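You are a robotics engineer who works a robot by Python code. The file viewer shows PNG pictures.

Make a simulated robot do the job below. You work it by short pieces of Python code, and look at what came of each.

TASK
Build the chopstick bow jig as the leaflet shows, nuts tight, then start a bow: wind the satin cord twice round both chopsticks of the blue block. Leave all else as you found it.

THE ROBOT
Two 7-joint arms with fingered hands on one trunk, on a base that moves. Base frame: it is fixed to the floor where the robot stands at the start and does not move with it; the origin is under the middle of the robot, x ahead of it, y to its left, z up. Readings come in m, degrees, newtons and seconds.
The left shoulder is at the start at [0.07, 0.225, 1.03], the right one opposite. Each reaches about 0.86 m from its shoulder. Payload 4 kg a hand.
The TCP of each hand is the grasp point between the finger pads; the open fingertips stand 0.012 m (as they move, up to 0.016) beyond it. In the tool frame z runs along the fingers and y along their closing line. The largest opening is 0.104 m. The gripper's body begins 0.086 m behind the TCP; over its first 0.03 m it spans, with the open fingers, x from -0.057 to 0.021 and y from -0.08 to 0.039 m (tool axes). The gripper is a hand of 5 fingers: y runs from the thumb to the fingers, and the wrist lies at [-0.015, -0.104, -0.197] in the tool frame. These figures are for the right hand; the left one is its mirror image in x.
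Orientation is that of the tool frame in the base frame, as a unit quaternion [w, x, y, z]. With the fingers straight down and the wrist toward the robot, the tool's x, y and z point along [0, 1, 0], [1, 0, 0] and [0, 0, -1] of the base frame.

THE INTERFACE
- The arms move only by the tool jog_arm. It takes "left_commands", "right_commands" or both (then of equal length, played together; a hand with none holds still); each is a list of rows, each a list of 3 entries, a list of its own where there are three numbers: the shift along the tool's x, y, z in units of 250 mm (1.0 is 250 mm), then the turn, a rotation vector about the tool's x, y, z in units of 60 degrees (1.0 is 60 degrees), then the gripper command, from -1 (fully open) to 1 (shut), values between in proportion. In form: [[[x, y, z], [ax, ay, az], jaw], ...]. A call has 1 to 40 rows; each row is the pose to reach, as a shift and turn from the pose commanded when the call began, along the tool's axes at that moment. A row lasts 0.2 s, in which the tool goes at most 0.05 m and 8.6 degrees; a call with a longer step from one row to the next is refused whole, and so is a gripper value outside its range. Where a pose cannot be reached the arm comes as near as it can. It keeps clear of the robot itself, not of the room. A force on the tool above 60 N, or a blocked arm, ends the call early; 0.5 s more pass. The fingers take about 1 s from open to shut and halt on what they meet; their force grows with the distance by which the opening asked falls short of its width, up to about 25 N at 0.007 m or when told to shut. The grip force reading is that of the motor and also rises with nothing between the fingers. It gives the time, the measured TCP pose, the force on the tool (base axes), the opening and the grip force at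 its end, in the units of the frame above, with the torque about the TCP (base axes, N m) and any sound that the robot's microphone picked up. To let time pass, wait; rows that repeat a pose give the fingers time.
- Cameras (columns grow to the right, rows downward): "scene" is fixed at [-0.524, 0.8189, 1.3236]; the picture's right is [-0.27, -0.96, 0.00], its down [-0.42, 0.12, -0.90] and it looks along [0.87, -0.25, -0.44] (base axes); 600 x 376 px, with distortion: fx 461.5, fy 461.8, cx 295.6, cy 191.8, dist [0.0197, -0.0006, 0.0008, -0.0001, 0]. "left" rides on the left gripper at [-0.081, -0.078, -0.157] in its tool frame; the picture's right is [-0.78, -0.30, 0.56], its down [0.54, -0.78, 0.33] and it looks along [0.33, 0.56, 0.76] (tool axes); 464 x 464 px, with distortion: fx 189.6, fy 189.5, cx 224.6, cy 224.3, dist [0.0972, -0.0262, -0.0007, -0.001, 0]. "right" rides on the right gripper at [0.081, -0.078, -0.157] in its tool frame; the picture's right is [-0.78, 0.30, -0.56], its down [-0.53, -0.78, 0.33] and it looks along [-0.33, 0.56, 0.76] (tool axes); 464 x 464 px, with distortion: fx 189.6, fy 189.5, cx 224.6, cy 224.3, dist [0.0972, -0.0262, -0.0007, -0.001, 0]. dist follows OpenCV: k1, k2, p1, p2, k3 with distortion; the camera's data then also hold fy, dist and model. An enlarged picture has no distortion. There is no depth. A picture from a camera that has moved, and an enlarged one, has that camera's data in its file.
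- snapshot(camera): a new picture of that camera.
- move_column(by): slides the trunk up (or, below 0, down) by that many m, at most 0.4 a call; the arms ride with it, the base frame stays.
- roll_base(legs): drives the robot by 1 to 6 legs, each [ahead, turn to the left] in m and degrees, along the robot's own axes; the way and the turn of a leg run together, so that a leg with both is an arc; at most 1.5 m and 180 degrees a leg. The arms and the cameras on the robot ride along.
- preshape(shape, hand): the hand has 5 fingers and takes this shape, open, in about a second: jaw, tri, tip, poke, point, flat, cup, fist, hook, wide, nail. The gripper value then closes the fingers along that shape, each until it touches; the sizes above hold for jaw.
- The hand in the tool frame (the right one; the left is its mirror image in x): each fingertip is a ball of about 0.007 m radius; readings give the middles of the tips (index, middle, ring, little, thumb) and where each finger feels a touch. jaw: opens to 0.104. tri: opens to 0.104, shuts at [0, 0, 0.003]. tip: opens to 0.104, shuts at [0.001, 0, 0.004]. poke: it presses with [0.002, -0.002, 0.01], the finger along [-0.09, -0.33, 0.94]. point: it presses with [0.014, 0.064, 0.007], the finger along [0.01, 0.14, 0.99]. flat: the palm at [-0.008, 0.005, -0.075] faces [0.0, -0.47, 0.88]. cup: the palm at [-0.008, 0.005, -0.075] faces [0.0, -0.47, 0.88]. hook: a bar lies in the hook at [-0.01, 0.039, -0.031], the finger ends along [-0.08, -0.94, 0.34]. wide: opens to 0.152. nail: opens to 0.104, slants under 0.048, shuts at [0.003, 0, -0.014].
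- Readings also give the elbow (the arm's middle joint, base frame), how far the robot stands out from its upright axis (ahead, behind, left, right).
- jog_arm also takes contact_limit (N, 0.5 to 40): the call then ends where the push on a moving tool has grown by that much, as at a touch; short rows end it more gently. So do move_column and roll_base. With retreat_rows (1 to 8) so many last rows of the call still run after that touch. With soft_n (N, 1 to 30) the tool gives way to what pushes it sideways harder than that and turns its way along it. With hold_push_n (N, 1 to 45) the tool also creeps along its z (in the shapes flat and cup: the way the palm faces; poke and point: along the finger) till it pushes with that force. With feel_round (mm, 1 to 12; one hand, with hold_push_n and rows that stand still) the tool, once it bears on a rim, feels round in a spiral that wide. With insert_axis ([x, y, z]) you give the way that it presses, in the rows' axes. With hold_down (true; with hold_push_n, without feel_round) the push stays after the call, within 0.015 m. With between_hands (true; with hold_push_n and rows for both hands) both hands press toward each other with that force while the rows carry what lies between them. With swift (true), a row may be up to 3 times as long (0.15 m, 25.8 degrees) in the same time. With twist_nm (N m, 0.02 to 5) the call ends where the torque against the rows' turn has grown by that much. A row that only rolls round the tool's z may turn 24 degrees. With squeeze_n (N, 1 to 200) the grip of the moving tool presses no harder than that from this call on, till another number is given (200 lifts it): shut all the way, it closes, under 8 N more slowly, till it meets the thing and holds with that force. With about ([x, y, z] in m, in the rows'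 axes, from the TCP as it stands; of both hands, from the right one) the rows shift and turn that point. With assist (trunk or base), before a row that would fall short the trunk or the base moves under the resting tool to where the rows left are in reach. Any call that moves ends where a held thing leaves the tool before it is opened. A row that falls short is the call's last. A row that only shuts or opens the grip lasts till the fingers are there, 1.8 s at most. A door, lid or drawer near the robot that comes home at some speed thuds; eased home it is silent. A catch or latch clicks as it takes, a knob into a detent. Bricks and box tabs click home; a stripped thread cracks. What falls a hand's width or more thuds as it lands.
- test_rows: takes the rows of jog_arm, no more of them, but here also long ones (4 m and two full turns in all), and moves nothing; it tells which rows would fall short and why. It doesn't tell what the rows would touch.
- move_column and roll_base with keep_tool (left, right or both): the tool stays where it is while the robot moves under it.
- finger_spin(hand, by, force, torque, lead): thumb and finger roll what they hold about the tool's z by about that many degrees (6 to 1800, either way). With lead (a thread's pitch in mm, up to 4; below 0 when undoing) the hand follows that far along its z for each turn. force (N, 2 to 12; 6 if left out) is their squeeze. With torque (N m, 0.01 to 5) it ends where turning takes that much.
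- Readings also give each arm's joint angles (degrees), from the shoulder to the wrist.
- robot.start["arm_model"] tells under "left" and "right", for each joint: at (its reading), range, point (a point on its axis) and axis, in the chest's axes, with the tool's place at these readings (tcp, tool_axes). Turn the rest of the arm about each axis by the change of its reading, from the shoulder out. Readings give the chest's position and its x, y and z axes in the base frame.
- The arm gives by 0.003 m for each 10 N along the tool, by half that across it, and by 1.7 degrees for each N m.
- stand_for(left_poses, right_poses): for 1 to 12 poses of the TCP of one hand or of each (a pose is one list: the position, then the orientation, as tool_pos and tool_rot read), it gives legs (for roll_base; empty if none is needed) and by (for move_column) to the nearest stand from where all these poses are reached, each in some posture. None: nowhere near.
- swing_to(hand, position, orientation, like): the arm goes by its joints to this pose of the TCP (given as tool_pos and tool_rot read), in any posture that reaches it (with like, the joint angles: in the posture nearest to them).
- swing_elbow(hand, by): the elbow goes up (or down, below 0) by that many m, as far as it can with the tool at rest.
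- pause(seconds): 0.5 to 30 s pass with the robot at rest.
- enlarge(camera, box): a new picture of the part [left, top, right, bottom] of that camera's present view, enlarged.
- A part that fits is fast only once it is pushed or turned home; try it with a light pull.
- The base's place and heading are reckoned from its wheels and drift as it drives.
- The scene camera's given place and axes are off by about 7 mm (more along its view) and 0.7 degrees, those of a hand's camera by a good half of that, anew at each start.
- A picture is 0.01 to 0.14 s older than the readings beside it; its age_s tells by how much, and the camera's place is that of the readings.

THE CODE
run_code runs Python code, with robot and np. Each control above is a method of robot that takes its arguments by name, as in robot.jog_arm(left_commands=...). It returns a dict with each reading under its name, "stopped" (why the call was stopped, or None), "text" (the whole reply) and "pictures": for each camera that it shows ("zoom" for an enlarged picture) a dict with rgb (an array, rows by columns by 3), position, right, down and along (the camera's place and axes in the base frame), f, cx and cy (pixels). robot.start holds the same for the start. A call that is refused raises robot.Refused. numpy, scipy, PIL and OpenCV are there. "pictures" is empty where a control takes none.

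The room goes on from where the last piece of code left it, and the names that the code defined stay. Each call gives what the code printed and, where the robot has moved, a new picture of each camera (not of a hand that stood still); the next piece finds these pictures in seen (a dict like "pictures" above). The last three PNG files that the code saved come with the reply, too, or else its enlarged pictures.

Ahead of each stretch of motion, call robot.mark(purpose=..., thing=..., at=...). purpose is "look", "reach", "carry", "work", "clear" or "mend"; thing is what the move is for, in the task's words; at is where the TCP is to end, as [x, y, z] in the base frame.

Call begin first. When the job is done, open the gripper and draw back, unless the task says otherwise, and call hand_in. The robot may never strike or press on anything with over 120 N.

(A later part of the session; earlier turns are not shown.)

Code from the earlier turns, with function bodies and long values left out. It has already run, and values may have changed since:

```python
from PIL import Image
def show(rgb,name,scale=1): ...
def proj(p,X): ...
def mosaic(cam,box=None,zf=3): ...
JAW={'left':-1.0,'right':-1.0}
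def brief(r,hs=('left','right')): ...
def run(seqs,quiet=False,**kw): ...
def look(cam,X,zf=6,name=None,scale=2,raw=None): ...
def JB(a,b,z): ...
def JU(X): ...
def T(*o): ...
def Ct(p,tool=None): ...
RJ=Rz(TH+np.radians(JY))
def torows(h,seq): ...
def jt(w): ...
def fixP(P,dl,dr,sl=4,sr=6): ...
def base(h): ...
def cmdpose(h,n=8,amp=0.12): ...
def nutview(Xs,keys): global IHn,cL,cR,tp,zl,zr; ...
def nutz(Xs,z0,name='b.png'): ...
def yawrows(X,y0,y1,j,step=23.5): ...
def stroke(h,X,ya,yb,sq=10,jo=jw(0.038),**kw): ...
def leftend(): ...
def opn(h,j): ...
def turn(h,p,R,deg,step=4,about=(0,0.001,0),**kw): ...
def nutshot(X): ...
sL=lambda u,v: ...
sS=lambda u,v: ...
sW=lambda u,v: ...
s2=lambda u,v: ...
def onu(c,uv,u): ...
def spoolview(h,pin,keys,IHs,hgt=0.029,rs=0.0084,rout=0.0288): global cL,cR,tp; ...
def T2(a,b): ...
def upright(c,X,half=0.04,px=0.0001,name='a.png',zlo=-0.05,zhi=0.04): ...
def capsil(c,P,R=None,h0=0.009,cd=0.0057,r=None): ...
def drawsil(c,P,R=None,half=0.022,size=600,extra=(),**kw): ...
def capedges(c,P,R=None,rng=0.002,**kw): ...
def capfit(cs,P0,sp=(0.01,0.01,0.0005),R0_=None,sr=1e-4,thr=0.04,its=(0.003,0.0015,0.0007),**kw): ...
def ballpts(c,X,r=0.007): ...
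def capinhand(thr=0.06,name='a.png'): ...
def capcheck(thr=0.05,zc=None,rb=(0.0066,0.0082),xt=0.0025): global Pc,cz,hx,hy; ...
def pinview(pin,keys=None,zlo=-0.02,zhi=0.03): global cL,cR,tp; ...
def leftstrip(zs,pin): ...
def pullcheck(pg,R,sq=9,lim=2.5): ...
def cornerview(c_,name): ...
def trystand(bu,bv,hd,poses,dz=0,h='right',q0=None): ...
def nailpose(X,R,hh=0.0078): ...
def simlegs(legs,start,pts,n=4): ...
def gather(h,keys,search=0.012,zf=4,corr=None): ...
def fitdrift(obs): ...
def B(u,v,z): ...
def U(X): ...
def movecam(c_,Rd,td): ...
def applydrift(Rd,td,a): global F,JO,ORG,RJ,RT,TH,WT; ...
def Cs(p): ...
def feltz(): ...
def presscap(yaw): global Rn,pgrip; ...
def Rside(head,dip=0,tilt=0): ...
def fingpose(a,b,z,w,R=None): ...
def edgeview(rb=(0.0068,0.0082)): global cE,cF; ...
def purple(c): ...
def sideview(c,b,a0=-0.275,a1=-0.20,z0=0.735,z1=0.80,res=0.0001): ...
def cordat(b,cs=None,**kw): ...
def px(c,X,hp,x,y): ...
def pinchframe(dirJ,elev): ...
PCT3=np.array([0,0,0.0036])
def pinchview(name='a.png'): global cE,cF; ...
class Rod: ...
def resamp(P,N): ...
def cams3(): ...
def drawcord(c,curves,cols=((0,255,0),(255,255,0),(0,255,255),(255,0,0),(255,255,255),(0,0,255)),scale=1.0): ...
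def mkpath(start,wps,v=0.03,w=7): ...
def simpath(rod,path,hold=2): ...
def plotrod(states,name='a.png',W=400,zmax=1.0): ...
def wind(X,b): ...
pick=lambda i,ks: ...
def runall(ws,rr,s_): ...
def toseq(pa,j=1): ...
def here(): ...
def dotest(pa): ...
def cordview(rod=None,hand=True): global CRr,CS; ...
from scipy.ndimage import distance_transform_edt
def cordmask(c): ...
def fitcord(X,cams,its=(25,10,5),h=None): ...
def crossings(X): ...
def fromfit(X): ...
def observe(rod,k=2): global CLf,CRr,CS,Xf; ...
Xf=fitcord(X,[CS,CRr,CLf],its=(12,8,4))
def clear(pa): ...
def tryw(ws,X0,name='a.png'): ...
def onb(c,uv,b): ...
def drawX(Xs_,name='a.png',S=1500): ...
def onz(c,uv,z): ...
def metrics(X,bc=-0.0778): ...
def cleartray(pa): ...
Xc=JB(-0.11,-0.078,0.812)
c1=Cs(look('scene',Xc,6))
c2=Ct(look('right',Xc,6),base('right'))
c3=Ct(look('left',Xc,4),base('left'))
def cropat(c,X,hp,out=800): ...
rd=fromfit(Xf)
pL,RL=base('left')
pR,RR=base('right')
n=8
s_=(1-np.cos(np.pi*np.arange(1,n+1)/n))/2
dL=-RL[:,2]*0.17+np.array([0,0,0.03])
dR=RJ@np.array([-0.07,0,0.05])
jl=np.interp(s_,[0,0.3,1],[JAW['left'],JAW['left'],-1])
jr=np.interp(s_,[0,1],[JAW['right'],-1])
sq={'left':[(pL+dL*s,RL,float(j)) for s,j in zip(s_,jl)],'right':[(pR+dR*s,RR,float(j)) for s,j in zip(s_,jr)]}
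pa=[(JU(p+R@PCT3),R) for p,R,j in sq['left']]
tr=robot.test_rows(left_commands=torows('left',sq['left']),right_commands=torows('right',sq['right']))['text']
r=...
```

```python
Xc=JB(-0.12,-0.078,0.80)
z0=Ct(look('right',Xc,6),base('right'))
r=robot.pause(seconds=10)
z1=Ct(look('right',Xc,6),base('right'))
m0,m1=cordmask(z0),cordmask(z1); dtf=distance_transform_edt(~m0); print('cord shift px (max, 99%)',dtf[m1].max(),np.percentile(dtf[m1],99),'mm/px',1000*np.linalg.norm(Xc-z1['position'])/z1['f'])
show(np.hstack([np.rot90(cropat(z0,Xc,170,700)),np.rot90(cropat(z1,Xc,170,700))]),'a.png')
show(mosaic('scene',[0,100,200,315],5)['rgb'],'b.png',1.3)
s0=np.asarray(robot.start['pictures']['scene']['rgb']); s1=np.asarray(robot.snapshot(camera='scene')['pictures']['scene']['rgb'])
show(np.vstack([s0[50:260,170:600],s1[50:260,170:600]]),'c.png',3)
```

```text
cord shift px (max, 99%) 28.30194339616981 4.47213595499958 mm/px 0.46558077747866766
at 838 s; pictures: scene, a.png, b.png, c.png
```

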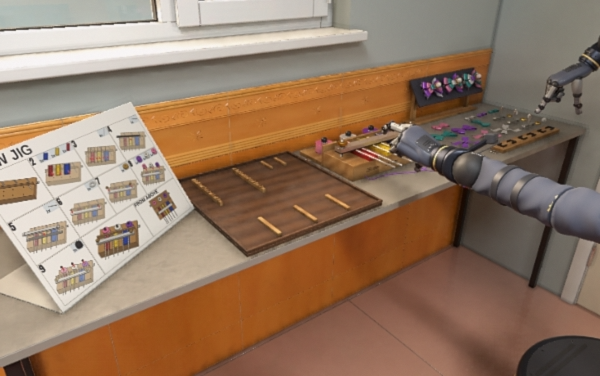

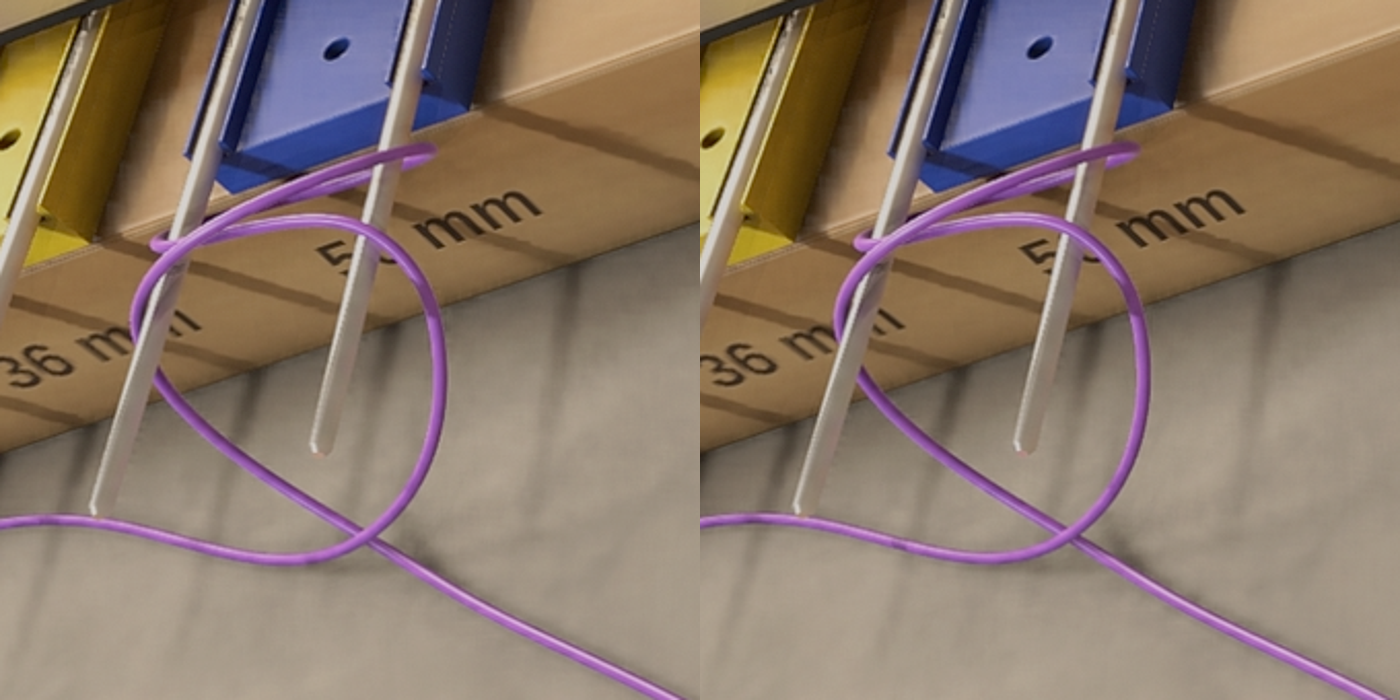

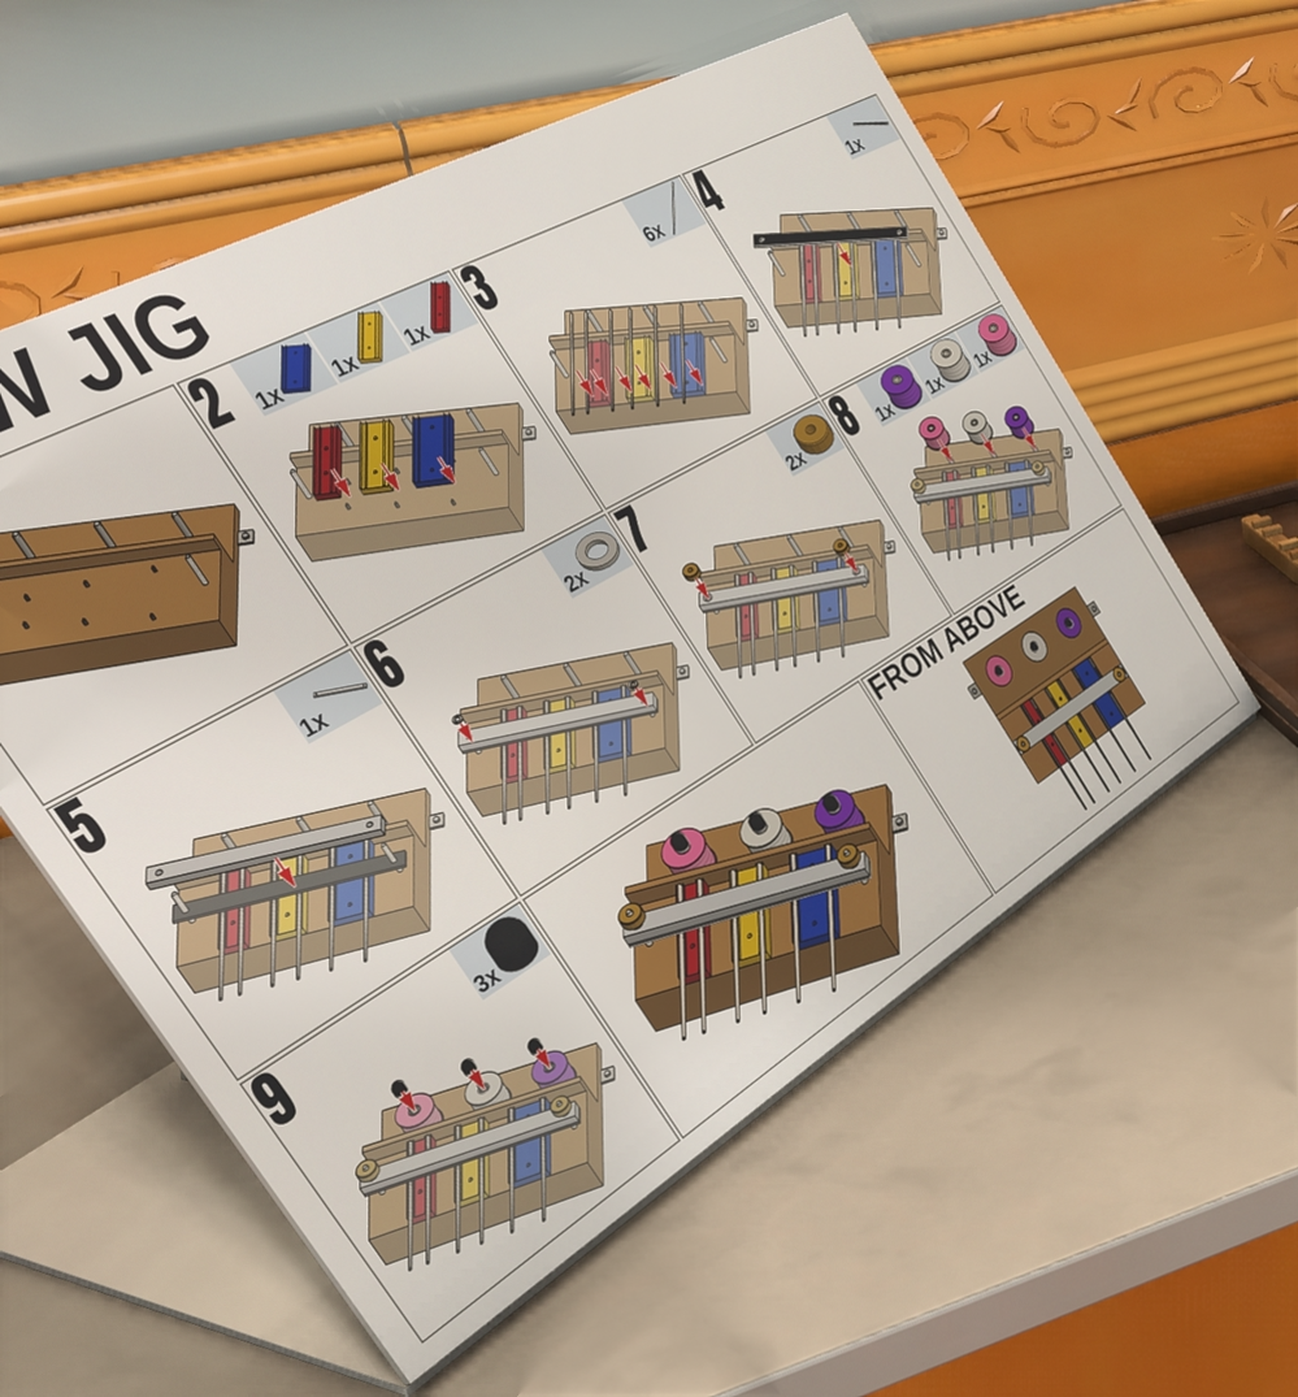

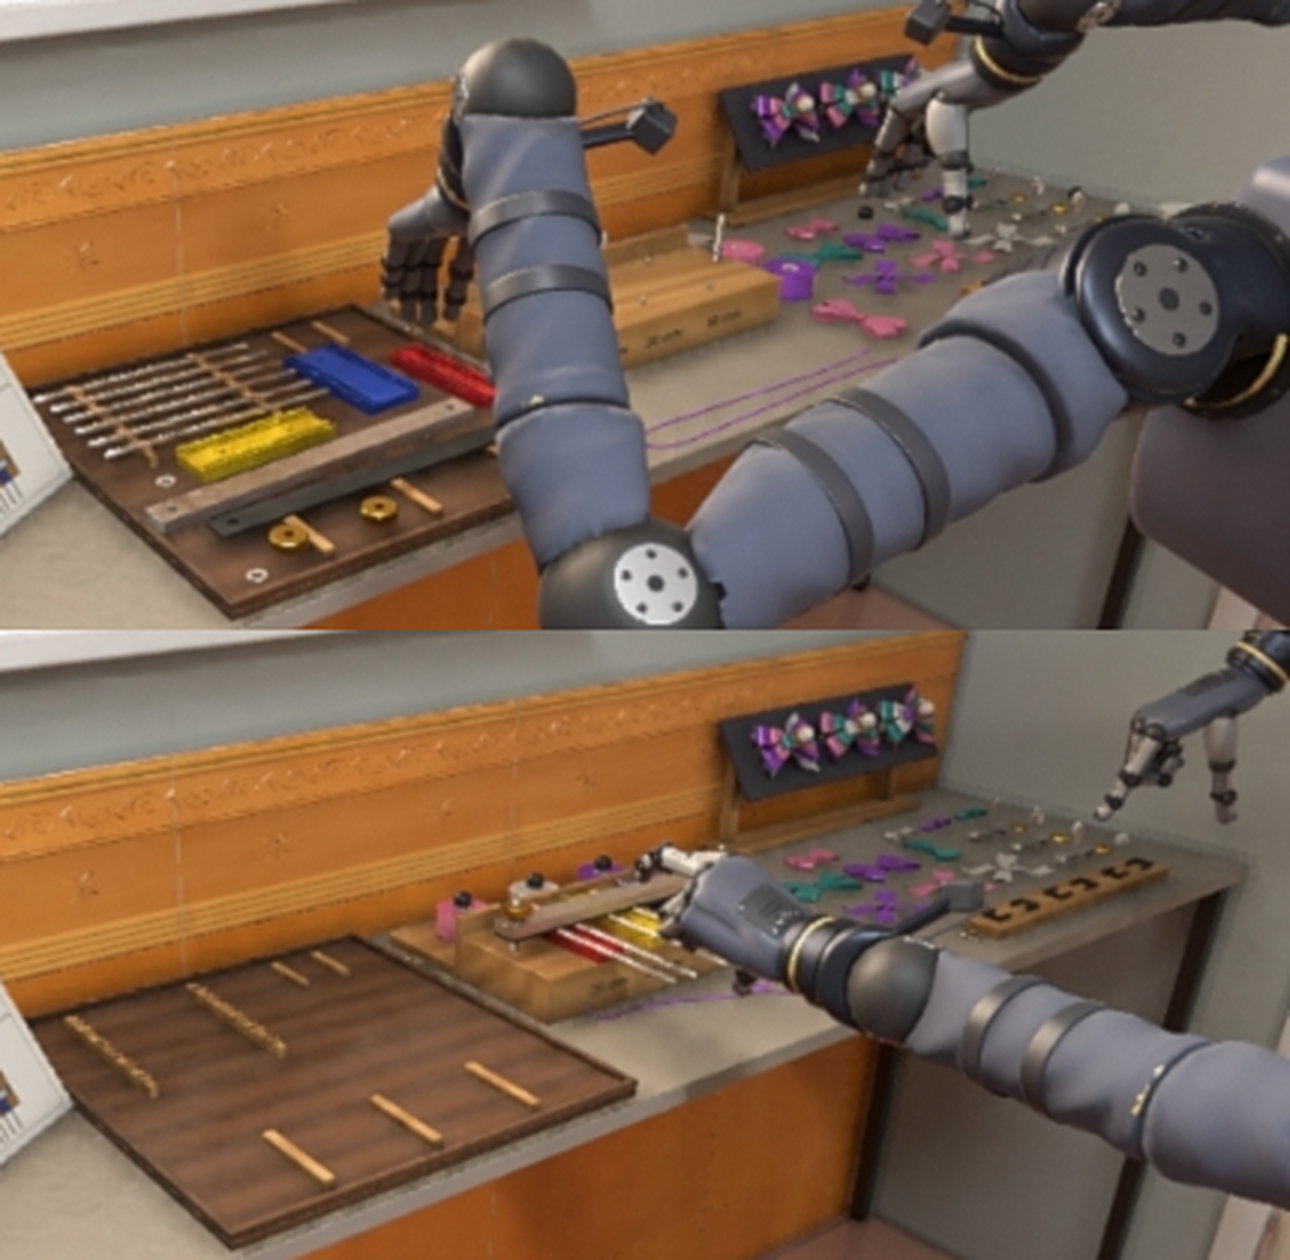

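Request:
hand_in()

```text
Handed in.
```

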